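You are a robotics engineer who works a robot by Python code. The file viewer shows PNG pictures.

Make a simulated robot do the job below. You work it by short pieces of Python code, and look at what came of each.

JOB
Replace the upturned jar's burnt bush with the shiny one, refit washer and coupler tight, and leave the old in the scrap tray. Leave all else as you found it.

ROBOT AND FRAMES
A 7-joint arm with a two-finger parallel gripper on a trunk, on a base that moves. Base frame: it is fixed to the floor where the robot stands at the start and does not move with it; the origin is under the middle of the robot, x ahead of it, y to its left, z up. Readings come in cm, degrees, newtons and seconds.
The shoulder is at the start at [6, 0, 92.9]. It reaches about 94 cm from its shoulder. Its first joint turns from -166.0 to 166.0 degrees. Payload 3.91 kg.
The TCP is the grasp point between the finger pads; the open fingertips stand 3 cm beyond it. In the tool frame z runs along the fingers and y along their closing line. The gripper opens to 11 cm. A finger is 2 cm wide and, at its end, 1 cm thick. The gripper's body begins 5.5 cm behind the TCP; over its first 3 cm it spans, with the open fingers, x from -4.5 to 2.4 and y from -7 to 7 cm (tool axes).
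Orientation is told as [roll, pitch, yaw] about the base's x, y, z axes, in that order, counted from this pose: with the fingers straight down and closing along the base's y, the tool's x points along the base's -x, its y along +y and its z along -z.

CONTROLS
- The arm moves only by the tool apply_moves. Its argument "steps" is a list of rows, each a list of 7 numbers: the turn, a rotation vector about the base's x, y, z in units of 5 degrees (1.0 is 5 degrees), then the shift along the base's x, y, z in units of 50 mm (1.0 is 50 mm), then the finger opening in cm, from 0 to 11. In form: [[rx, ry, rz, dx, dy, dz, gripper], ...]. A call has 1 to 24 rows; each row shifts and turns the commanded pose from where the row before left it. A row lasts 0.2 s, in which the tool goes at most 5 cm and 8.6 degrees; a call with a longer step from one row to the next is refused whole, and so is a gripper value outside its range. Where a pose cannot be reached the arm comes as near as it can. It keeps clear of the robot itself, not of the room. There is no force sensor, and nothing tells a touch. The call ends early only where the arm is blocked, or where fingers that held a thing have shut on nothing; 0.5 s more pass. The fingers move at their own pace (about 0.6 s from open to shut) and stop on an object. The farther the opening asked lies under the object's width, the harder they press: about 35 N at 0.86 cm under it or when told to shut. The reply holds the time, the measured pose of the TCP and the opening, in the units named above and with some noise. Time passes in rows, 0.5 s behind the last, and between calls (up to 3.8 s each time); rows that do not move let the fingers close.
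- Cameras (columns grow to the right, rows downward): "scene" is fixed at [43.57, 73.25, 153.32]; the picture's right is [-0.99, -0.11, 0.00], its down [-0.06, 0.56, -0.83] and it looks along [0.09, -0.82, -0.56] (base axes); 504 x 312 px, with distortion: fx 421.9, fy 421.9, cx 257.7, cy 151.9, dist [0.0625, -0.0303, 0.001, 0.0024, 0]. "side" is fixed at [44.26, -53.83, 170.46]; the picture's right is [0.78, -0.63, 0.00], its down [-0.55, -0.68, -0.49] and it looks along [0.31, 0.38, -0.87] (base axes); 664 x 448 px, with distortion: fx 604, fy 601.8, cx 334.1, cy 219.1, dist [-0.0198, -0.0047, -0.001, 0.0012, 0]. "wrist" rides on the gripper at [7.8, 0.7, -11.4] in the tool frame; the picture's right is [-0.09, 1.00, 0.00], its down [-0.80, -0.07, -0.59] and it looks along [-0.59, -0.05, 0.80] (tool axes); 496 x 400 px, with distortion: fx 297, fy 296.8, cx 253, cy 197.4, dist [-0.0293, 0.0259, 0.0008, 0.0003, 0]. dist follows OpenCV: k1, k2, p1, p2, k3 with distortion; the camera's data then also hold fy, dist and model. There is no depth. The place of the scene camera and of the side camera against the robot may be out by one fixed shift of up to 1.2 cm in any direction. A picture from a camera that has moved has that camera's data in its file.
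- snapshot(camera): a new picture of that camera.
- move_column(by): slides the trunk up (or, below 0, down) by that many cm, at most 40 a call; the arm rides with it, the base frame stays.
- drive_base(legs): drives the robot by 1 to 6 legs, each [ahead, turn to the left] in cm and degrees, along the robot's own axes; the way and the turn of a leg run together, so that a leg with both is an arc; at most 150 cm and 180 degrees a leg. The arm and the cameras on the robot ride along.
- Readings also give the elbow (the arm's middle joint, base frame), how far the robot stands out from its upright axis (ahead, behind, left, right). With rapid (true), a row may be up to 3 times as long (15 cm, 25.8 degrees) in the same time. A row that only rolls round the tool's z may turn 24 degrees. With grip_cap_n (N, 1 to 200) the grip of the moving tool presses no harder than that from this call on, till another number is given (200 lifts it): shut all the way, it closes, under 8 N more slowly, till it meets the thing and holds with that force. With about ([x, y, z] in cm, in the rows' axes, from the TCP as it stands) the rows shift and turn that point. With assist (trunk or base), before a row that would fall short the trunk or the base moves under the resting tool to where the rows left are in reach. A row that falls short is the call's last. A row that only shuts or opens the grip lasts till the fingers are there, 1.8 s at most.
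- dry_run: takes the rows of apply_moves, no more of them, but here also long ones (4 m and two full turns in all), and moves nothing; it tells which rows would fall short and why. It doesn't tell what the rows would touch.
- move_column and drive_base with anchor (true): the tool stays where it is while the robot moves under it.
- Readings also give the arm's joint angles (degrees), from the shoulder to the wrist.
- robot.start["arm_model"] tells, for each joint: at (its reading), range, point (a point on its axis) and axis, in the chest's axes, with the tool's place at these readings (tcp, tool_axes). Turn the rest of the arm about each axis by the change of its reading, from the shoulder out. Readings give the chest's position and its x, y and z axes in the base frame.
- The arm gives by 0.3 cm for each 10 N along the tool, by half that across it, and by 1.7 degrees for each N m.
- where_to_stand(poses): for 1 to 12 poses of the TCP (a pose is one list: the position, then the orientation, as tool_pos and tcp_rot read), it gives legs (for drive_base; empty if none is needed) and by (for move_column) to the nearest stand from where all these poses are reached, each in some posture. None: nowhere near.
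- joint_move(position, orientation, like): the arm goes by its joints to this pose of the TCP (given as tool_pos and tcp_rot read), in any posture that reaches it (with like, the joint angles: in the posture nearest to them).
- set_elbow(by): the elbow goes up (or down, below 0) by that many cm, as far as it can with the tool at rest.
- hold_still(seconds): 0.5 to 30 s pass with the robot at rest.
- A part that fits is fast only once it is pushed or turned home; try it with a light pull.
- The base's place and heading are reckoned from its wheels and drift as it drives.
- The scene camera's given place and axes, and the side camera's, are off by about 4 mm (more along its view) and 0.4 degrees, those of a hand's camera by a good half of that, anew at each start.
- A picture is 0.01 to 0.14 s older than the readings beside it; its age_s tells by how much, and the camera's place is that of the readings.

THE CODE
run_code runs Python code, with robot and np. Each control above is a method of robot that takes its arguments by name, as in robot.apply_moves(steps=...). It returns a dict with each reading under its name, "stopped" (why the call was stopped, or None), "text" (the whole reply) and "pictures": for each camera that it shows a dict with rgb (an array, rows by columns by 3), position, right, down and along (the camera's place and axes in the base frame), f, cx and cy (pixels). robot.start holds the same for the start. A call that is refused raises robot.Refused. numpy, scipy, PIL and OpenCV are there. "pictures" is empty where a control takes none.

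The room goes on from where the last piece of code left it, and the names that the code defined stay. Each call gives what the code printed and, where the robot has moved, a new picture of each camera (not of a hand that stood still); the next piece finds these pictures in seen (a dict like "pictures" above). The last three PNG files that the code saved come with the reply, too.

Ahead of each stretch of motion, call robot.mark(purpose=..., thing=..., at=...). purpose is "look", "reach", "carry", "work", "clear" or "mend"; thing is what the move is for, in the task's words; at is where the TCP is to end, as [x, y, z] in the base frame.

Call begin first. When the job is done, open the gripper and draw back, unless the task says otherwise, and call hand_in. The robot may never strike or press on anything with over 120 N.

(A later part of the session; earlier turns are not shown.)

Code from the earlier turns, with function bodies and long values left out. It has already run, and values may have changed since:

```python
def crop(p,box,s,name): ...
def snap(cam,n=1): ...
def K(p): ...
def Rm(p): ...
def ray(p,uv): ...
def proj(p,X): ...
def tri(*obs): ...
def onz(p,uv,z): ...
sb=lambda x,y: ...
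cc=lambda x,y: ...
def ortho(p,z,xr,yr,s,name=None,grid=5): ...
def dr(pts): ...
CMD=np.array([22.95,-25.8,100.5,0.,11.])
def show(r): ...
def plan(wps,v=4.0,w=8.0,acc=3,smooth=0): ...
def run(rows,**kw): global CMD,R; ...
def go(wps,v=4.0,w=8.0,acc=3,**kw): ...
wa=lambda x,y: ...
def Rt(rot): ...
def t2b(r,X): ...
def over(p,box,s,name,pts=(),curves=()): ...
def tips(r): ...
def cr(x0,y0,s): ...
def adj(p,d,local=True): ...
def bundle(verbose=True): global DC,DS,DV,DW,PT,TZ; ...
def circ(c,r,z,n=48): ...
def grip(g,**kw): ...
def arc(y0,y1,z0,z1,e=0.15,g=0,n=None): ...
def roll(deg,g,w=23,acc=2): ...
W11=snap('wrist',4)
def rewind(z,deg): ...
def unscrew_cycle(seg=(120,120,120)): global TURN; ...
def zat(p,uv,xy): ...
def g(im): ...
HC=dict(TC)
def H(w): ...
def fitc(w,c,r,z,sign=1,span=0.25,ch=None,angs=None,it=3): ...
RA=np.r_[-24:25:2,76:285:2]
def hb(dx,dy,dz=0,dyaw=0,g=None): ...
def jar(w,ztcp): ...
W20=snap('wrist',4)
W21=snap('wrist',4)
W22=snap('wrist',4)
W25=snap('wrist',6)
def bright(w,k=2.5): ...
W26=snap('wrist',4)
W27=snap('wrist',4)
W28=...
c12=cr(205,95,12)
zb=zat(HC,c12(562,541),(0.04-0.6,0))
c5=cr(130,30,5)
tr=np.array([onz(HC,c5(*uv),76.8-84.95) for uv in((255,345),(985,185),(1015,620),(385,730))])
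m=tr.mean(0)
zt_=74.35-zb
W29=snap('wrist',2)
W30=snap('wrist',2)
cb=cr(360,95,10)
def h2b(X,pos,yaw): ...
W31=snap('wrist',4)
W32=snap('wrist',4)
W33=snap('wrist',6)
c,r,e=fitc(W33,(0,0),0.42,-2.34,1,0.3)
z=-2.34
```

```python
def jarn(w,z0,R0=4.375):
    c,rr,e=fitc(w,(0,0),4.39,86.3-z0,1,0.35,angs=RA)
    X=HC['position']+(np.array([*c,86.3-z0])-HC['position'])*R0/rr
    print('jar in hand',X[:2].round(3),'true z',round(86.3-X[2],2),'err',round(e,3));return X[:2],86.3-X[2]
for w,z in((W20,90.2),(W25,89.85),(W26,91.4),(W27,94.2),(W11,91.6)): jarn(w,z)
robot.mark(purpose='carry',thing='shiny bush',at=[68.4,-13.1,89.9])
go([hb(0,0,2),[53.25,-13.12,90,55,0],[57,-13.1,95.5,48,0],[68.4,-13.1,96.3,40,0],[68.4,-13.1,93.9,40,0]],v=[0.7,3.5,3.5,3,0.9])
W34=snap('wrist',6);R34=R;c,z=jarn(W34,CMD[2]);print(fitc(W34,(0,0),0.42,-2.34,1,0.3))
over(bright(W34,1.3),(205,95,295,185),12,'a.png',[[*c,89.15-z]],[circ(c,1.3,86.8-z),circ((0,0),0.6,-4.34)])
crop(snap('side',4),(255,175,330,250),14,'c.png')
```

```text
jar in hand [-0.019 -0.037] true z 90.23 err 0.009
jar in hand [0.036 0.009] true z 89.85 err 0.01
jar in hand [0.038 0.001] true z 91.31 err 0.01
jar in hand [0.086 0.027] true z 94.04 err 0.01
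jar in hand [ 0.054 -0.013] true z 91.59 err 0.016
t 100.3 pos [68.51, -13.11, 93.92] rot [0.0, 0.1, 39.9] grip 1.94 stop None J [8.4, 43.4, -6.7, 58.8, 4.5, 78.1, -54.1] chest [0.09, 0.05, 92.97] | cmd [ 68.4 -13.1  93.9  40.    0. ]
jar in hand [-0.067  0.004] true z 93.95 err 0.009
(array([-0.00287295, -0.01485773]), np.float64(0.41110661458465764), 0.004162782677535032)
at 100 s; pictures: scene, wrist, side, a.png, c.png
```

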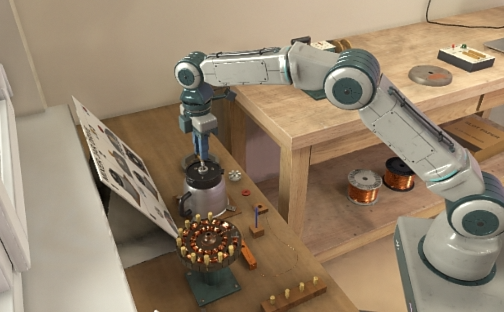

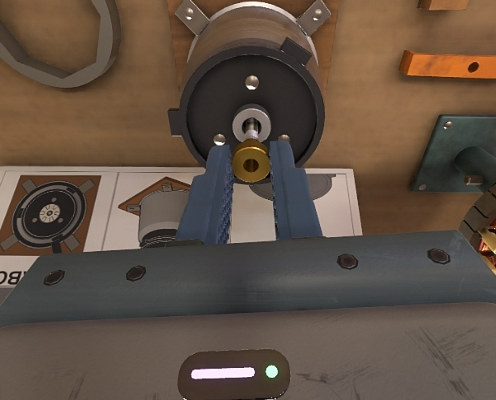

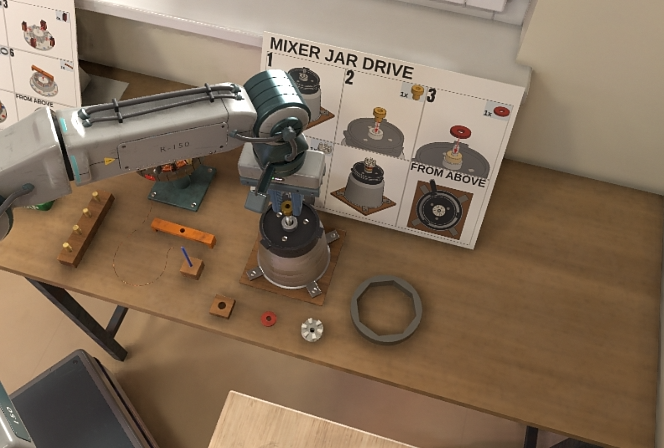

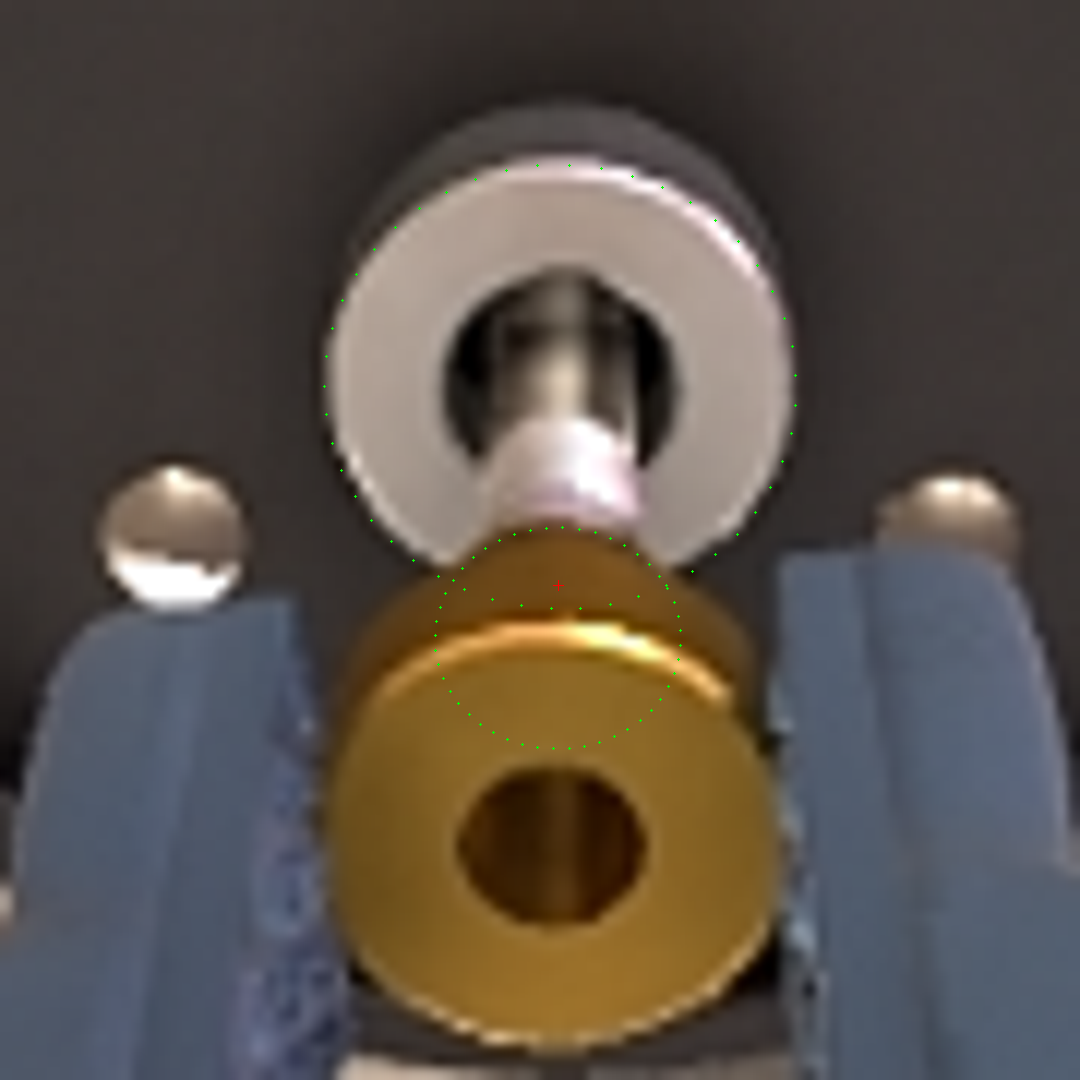

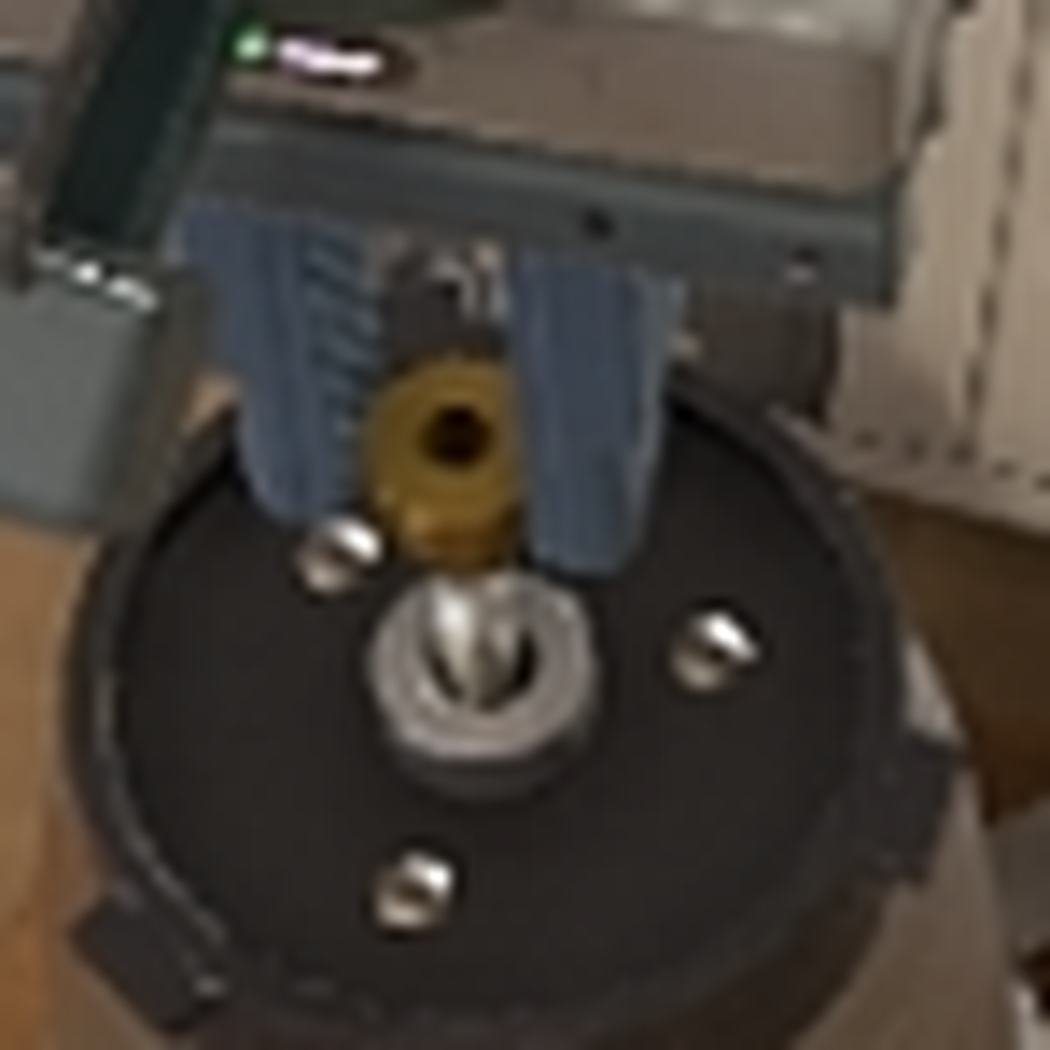

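```python
go([hb(-0.01,0,-0.95)],v=0.3,acc=2)
W35=snap('wrist',6);R35=R;c,z=jarn(W35,CMD[2]);print(fitc(W35,(0,0),0.42,-2.34,1,0.3))
over(bright(W35,1.3),(205,95,295,185),12,'a.png',[[*c,89.15-z]],[circ(c,1.3,86.8-z),circ((0,0),0.6,-4.34)])
```

```text
t 101.7 pos [68.46, -13.06, 92.92] rot [0.0, 0.1, 39.9] grip 1.94 stop None J [8.5, 43.6, -6.6, 60.1, 4.5, 76.5, -54.2] chest [0.09, 0.04, 92.97] | cmd [ 68.39 -13.11  92.95  40.     0.  ]
jar in hand [-0.012  0.016] true z 92.88 err 0.008
(array([-0.00319634, -0.01090795]), np.float64(0.4110448379647072), 0.0037174531102033004)
at 102 s; pictures: scene, wrist, side, a.png
```

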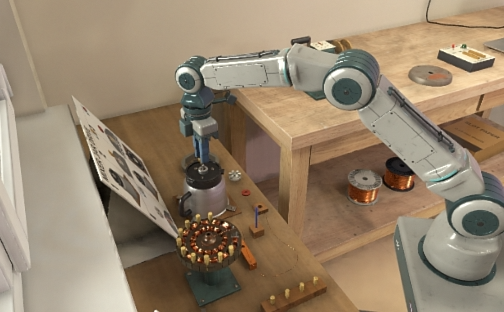

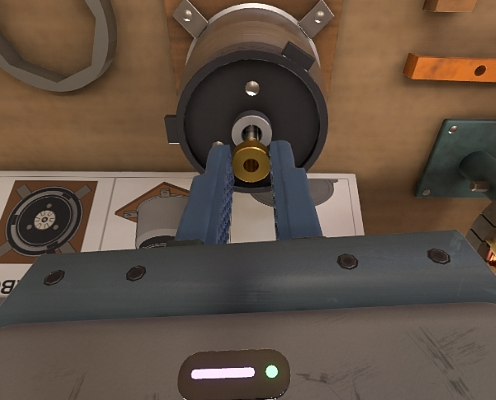

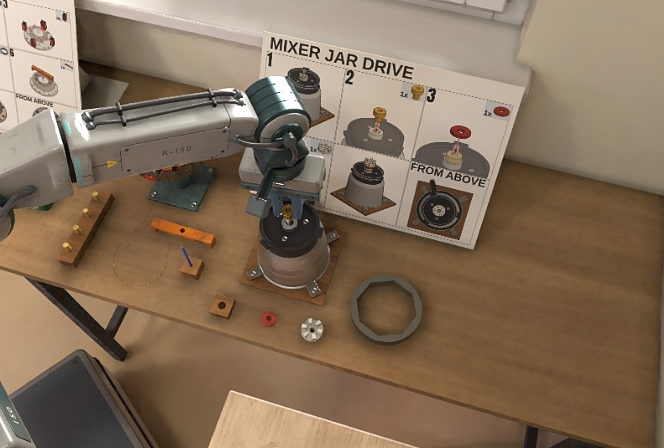

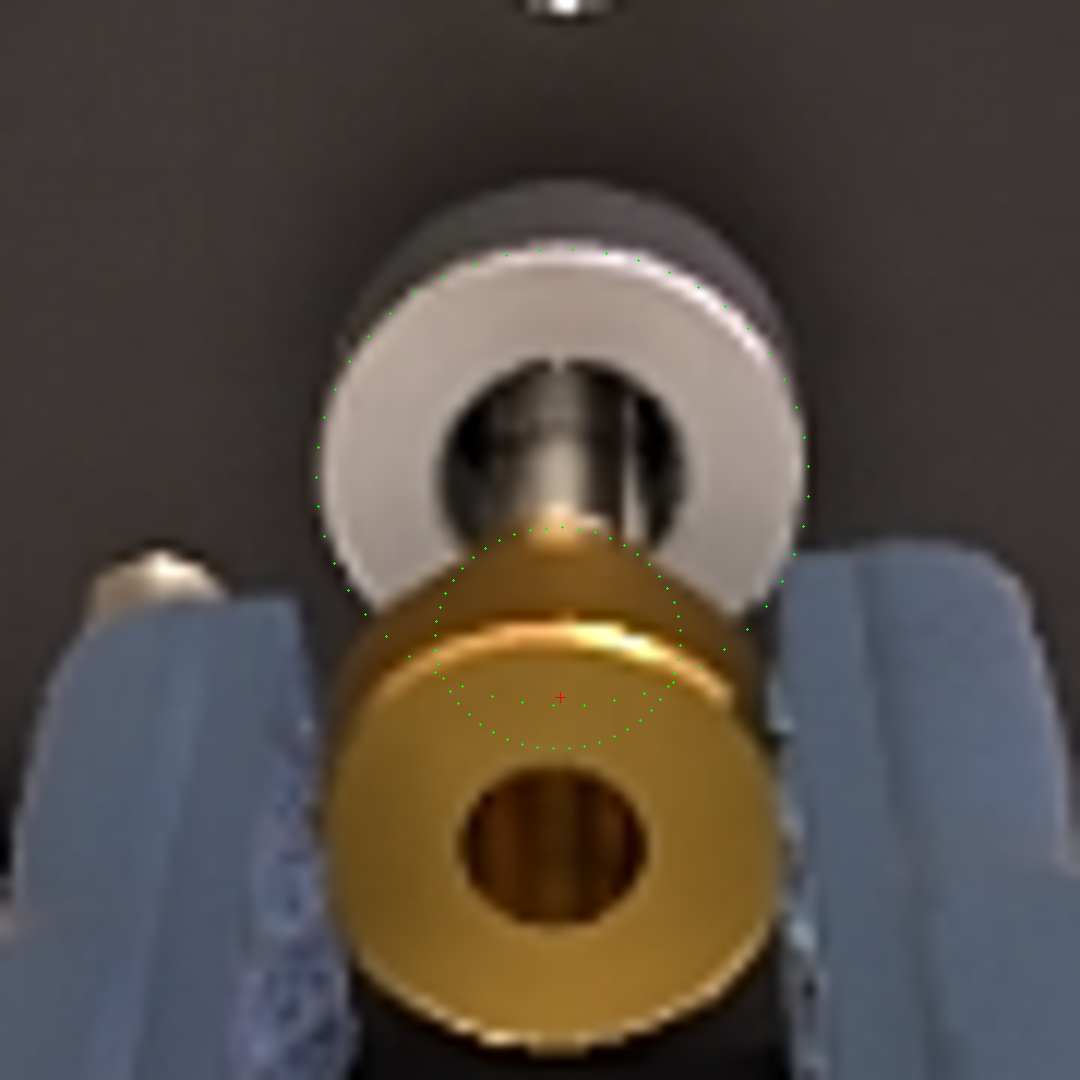

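```python
robot.mark(purpose='work',thing='shiny bush',at=[68.39,-13.1,89.9])
go([[68.39,-13.1,91.4,40,0],[68.39,-13.1,89.5,40,0]],v=[0.6,0.35],acc=2)
W36=snap('wrist',6);R36=R;c,z=jarn(W36,89.9)
over(bright(W36,1.5),(205,115,295,200),12,'a.png',[[*c,89.15-z]],[circ(c,1.05,87.55-z),circ(c,1.05,86.8-z)])
```

```text
t 103.8 pos [68.4, -13.04, 89.88] rot [-0.1, 0.1, 39.9] grip 1.94 stop None J [8.5, 44.8, -6.4, 63.0, 4.5, 72.6, -54.3] chest [0.05, 0.0, 92.93] | cmd [ 68.39 -13.1   89.5   40.     0.  ]
jar in hand [-0.024  0.016] true z 89.88 err 0.009
at 104 s; pictures: scene, wrist, side, a.png
```

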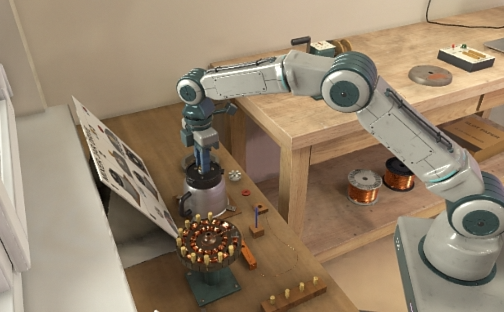

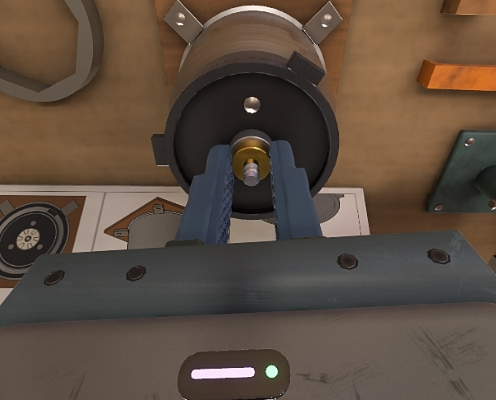

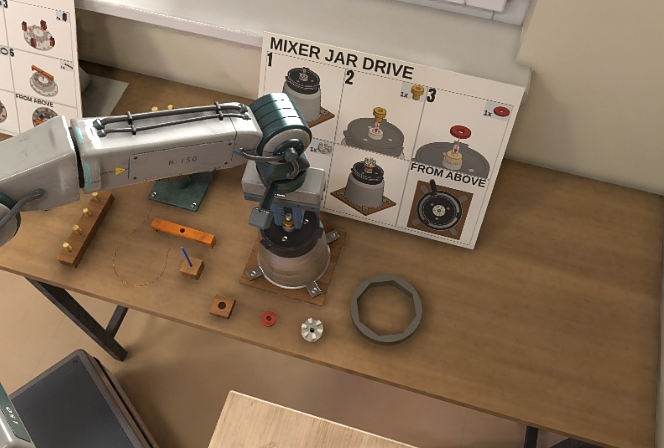

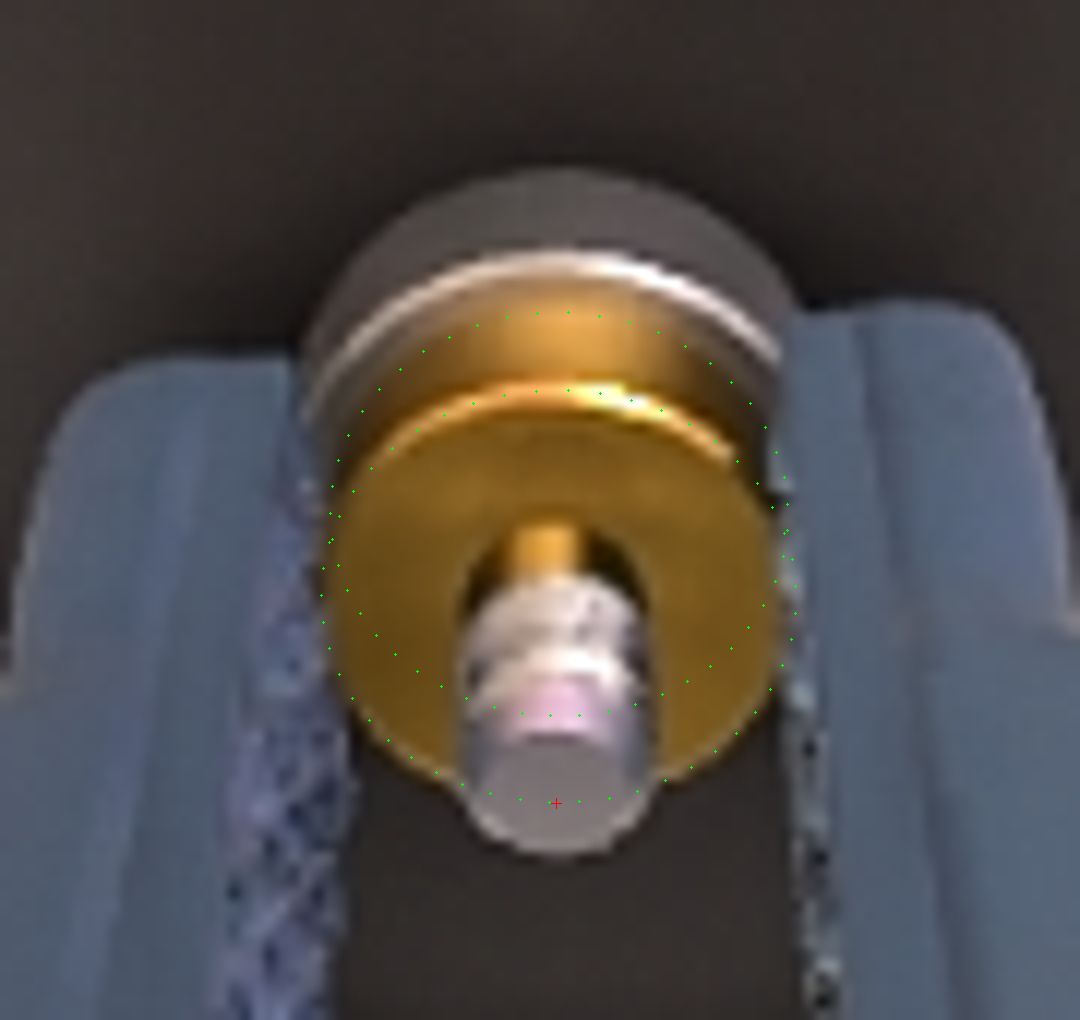

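```python
go([[68.39,-13.1,89.2,40,0]],v=0.2,acc=1)
W37=snap('wrist',6);jarn(W37,89.9)
go([[68.39,-13.1,90.08,40,0]],v=0.25,acc=2)
W38=snap('wrist',6);c,z=jarn(W38,89.9)
over(bright(W38,1.5),(205,115,295,200),12,'a.png',[[*c,89.15-z]],[circ(c,1.05,87.55-z),circ(c,1.05,86.8-z)])
```

```text
t 104.5 pos [68.39, -13.04, 89.88] rot [-0.2, 0.1, 39.9] grip 1.94 stop None J [8.5, 44.6, -6.4, 63.3, 4.5, 72.2, -54.3] chest [0.03, 0.01, 92.92] | cmd [ 68.39 -13.1   89.2   40.     0.  ]
jar in hand [-0.021  0.018] true z 89.9 err 0.008
t 106.0 pos [68.34, -12.98, 90.02] rot [0.1, 0.2, 40.0] grip 1.94 stop None J [8.5, 44.5, -6.3, 63.1, 4.4, 72.7, -54.3] chest [0.06, 0.11, 93.02] | cmd [ 68.39 -13.1   90.08  40.     0.  ]
jar in hand [-0.025  0.008] true z 89.95 err 0.008
at 106 s; pictures: scene, wrist, side, a.png
```

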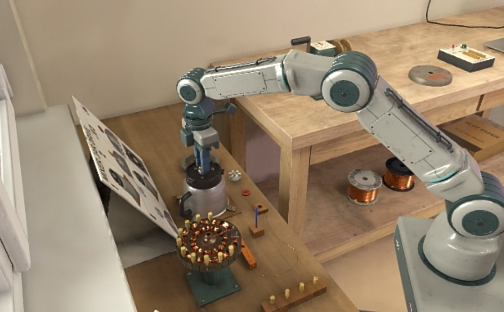

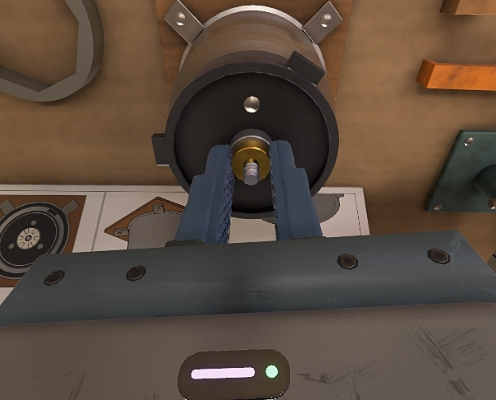

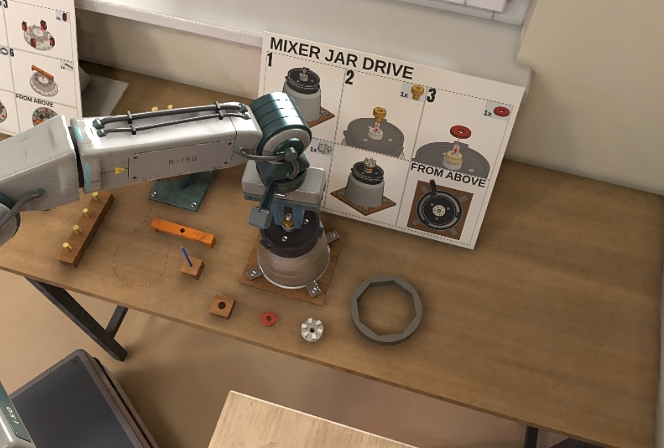

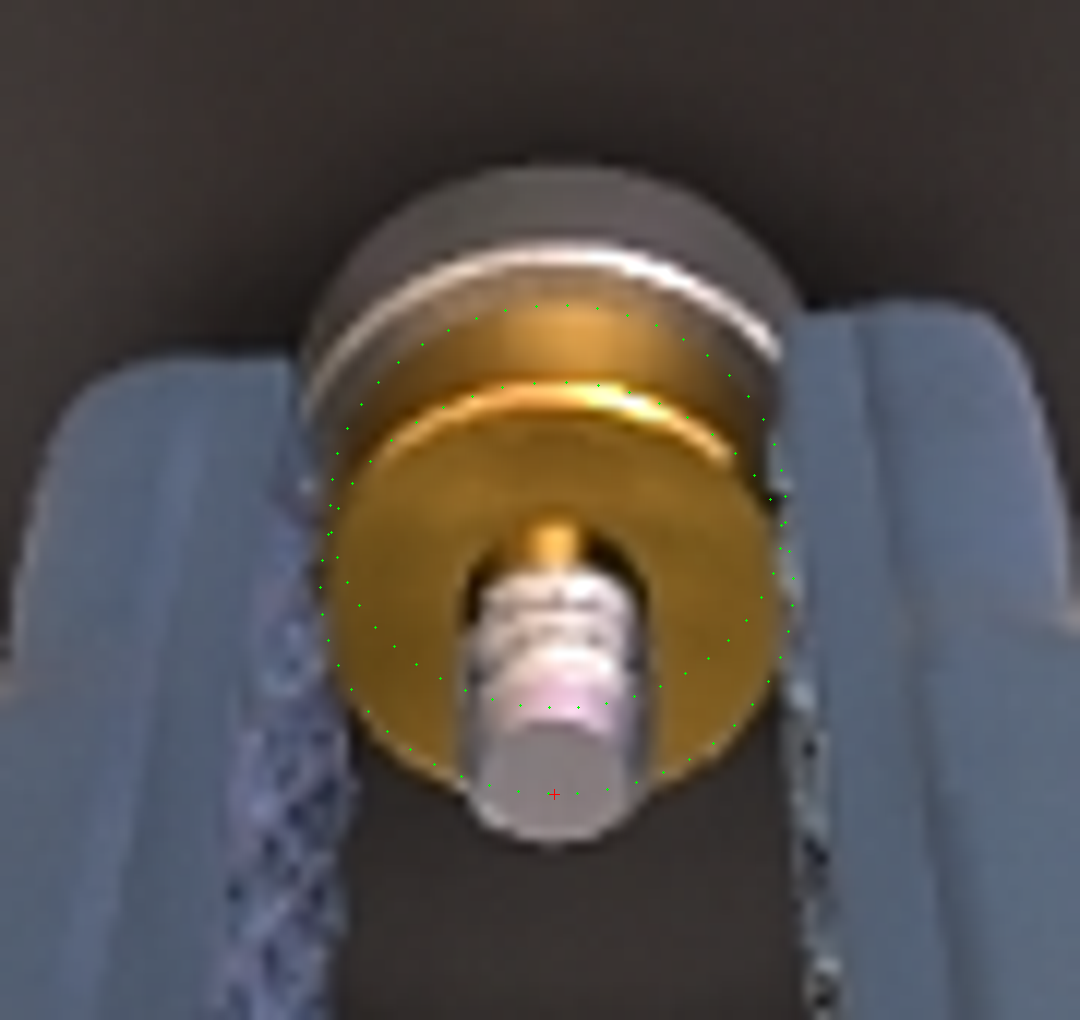

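```python
go([[68.39,-13.1,90.33,40,0]],v=0.15,acc=1)
W39=snap('wrist',6);c,z=jarn(W39,90.2)
over(bright(W39,1.5),(205,115,295,200),12,'a.png',[[*c,89.15-z]],[circ(c,1.05,87.55-z),circ(c,1.05,86.8-z)])
```

```text
t 106.5 pos [68.36, -13.16, 90.15] rot [0.0, 0.2, 40.0] grip 1.94 stop None J [8.5, 44.4, -6.4, 63.0, 4.4, 72.9, -54.2] chest [0.05, 0.12, 93.02] | cmd [ 68.39 -13.1   90.33  40.     0.  ]
jar in hand [-0.028 -0.005] true z 90.21 err 0.008
at 107 s; pictures: scene, wrist, side, a.png
```

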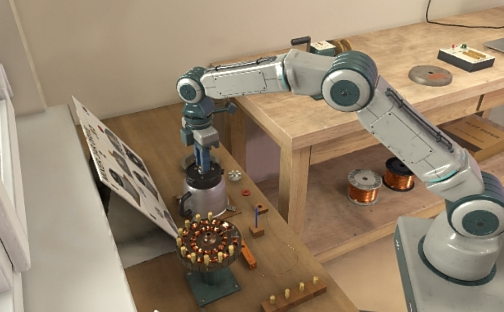

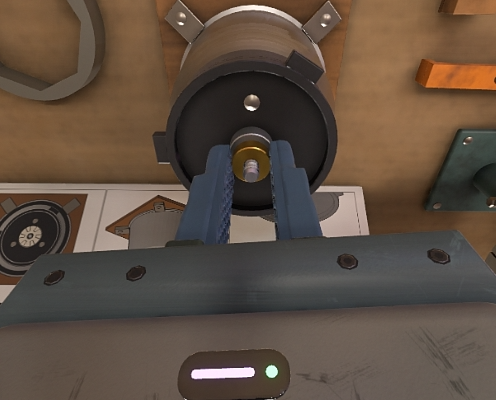

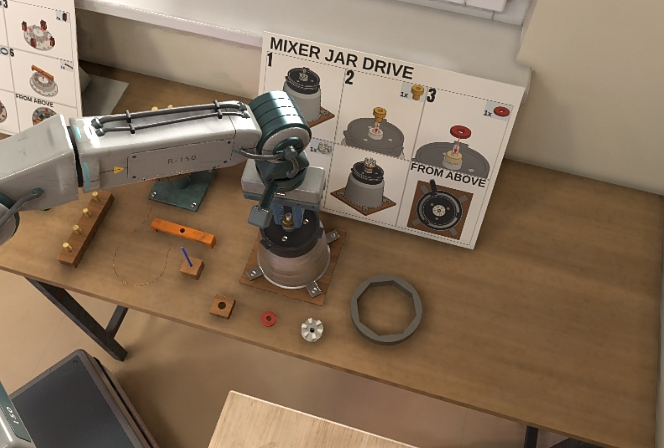

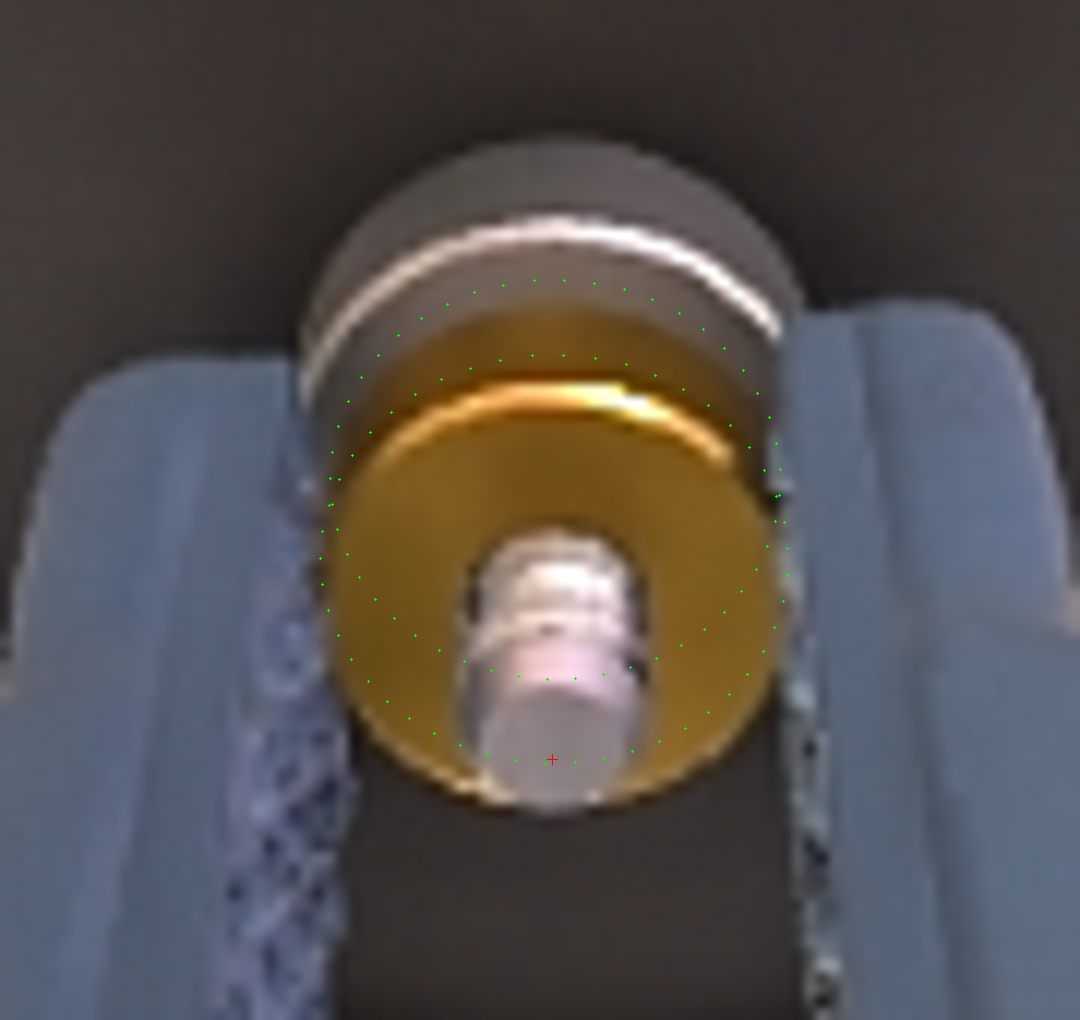

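```python
go([[68.39,-13.1,91.7,40,0]],v=0.6,acc=2)
go([[68.39,-13.1,89.9,40,0],[68.39,-13.1,88.75,40,0]],v=[0.45,0.3],acc=2)
W40=snap('wrist',6);c,z=jarn(W40,89.9)
over(bright(W40,1.5),(205,115,295,200),12,'a.png',[[*c,89.15-z]],[circ(c,1.05,87.55-z),circ(c,1.05,86.8-z)])
```

```text
t 107.7 pos [68.43, -13.16, 91.7] rot [0.1, 0.2, 40.0] grip 1.94 stop None J [8.6, 43.9, -6.3, 61.5, 4.4, 74.9, -54.2] chest [0.05, 0.12, 93.02] | cmd [ 68.39 -13.1   91.7   40.     0.  ]
t 109.7 pos [68.35, -13.11, 89.79] rot [-0.1, -0.1, 39.9] grip 1.93 stop None J [8.6, 44.8, -6.1, 63.1, 4.4, 72.2, -54.2] chest [-0.16, 0.03, 92.93] | cmd [ 68.39 -13.1   88.75  40.     0.  ]
jar in hand [-0.035  0.017] true z 89.78 err 0.007
at 110 s; pictures: scene, wrist, side, a.png
```

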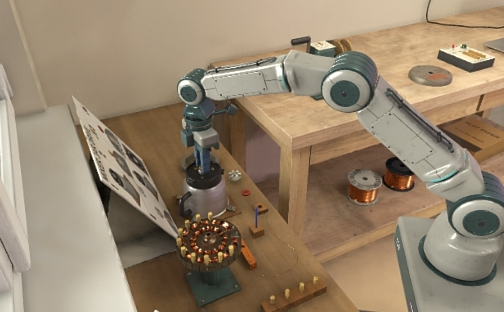

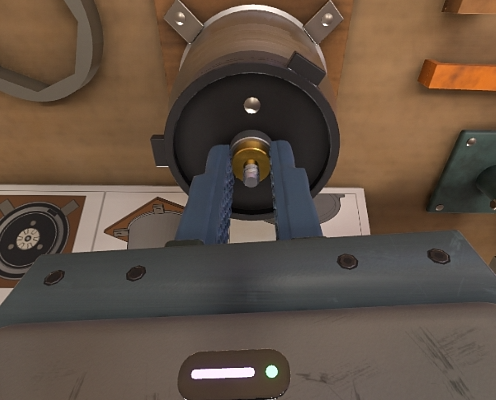

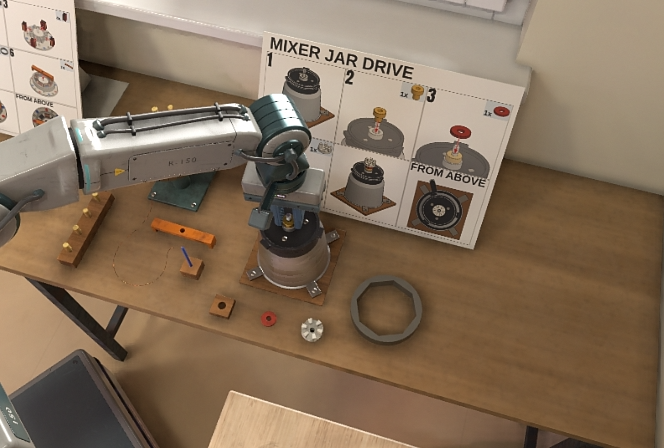

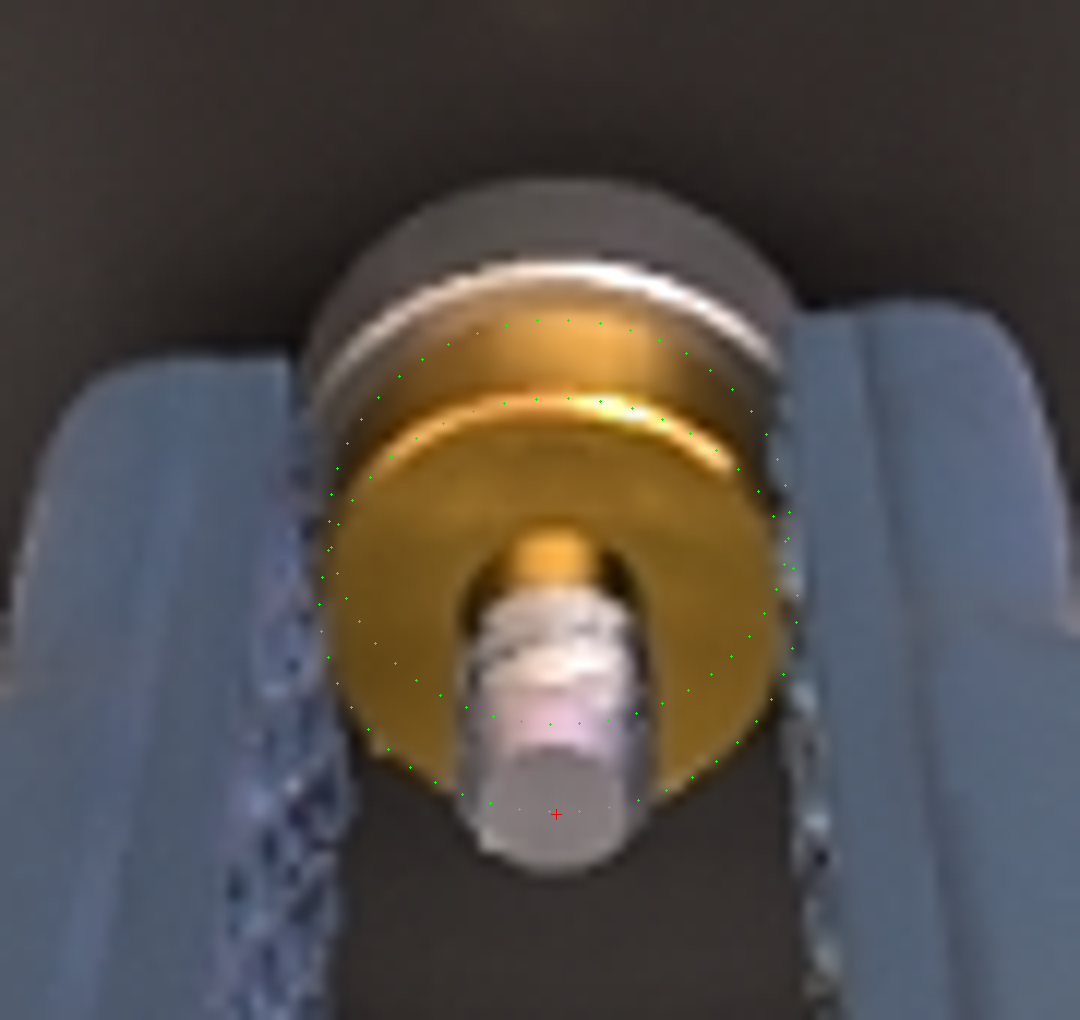

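```python
robot.mark(purpose='clear',thing='shiny bush',at=[68.39,-13.1,93.5])
run([[0,0,0,0,0,0.5/5,0],[0,0,0,0,0,0.5/5,0],[0,0,0,0,0,0,0],[0,0,0,0,0,0,3.6]])
W41=snap('wrist',6);c,z=jarn(W41,89.8)
c1,r1,e=fitc(W22,(0,0),0.47,74.37-77.04,1,0.25,ch=(1,0,0));print(c1,r1,e,h2b([*c1,0],[58.15,-19.67,77.04],34.1))
X=onz(HC,(114.5,106.5),74.37-80.3);print(h2b(X,[53.21,-13.06,80.3],54.9))
print('washer as taken off',fitc(W21,(0,0),0.47,87.9-90.23,1,0.25,ch=(1,0,0)))
robot.mark(purpose='reach',thing='washer',at=[58.1,-19.65,77.0])
go([hb(0,0,3.7),[62,-17,93.5,37,3.7],[58.1,-19.65,90,34,3.8],[58.1,-19.65,80,34,3.8],[58.1,-19.65,78.0,34,3.8]],v=[1.5,3.5,3.5,3.2,1.3])
W42=snap('wrist',6);R42=R;z=74.37-78.0
c,r,e=fitc(W42,(0,0),0.47,z,1,0.3,ch=(1,0,0));print(c,r,e)
over(H(W42),(205,105,295,190),12,'a.png',[[0,0,z]],[circ(c,r,z),circ(c,1.3,z)])
crop(snap('scene',6),(178,145,230,195),20,'b.png')
```

```text
t 110.8 pos [68.38, -13.11, 89.75] rot [0.0, 0.0, 39.9] grip 3.64 stop None J [8.8, 44.7, -6.0, 63.3, 4.4, 72.2, -54.3] chest [-0.05, -0.02, 92.9] | cmd [ 68.39 -13.1   89.75  40.     3.6 ]
jar in hand [0.003 0.113] true z 89.6 err 0.009
[-0.03675068  0.01737991] 0.4304570160369579 0.008841875228070506 [ 58.10982436 -19.67621225  77.04      ]
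[ 58.1635504 -19.7682068  74.37     ]
washer as taken off (array([-0.00978062, -0.01279877]), np.float64(0.425827881848549), 0.008922874970058614)
t 113.8 pos [58.01, -19.78, 78.06] rot [0.0, -0.1, 34.2] grip 3.64 stop None J [15.1, 40.3, -8.0, 92.8, 6.9, 47.3, -60.1] chest [-0.05, -0.03, 92.87] | cmd [ 58.1  -19.65  78.    34.     3.8 ]
[-0.03421088 -0.04270988] 0.4191127623975261 0.00621281998837972
at 114 s; pictures: scene, wrist, side, a.png, b.png
```

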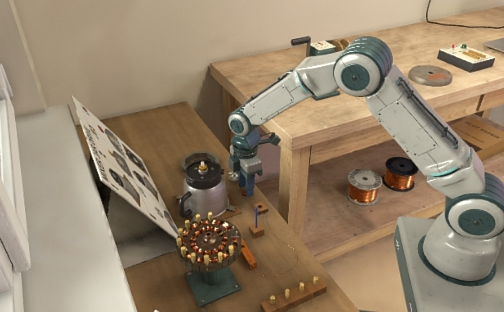

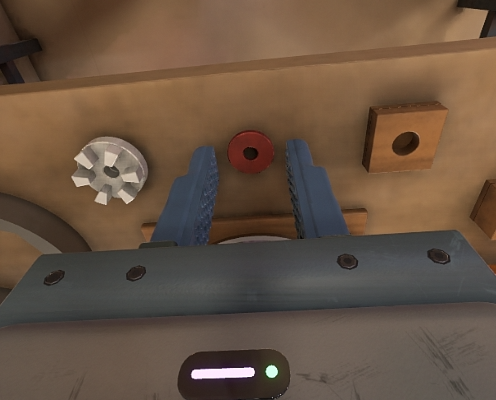

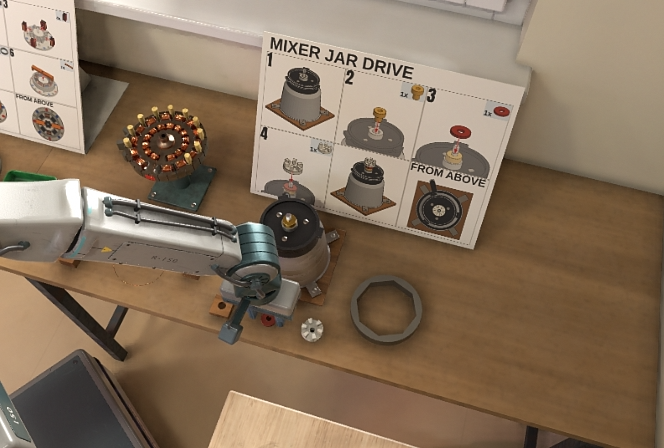

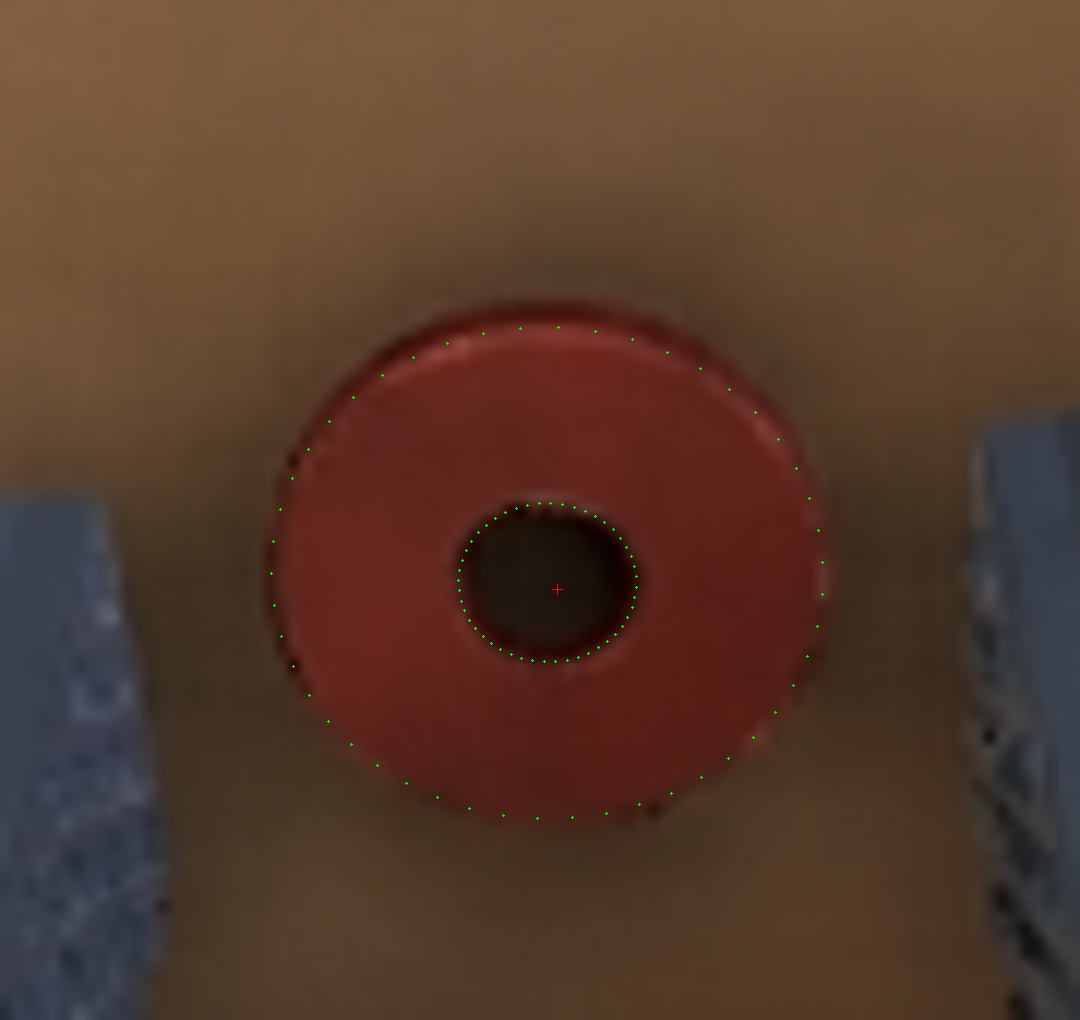

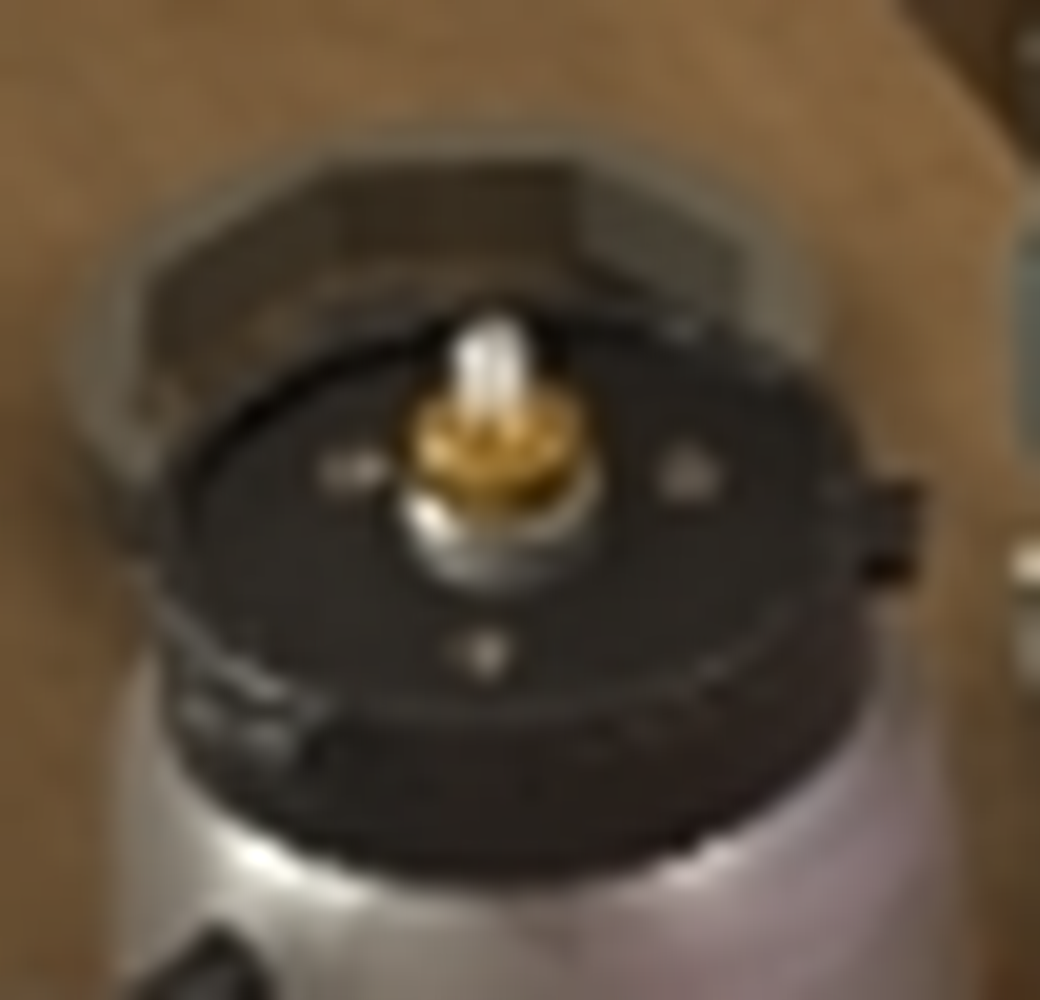

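```python
go([hb(-0.02,-0.02,-1.1,g=3.3)],v=0.45,acc=2)
W43=snap('wrist',4);R43=R;z=-2.68;print(fitc(W43,(0,0),0.45,z,1,0.25,ch=(1,0,0)))
grip(0)
W44=snap('wrist',6);R44=R
c,r,e=fitc(W44,(0,0),0.45,z,1,0.25,ch=(1,0,0));print(c,r,e)
over(bright(W43,1.6),(205,115,295,200),12,'a.png',[[0,0,z]])
over(bright(W44,1.6),(205,115,295,200),12,'b.png',[[0,0,z]],[circ(c,r,z),circ(c,1.3,z)])
```

```text
t 114.8 pos [58.18, -19.57, 77.01] rot [0.0, -0.1, 34.2] grip 3.35 stop None J [15.2, 41.4, -7.8, 92.7, 7.1, 46.3, -60.1] chest [-0.07, -0.02, 92.87] | cmd [ 58.09 -19.68  76.9   34.     3.3 ]
(array([-0.06462179, -0.01904449]), np.float64(0.42659138721255163), 0.00576191394332809)
t 115.4 pos [58.21, -19.59, 77.04] rot [0.0, -0.1, 34.2] grip 2.47 stop None J [15.2, 41.4, -7.8, 92.7, 7.1, 46.3, -60.1] chest [-0.07, -0.02, 92.87] | cmd [ 58.09 -19.68  76.9   34.     0.  ]
[-0.09625737 -0.00034238] 0.43747868172869186 0.01867992856885925
at 115 s; pictures: scene, wrist, side, a.png, b.png
```

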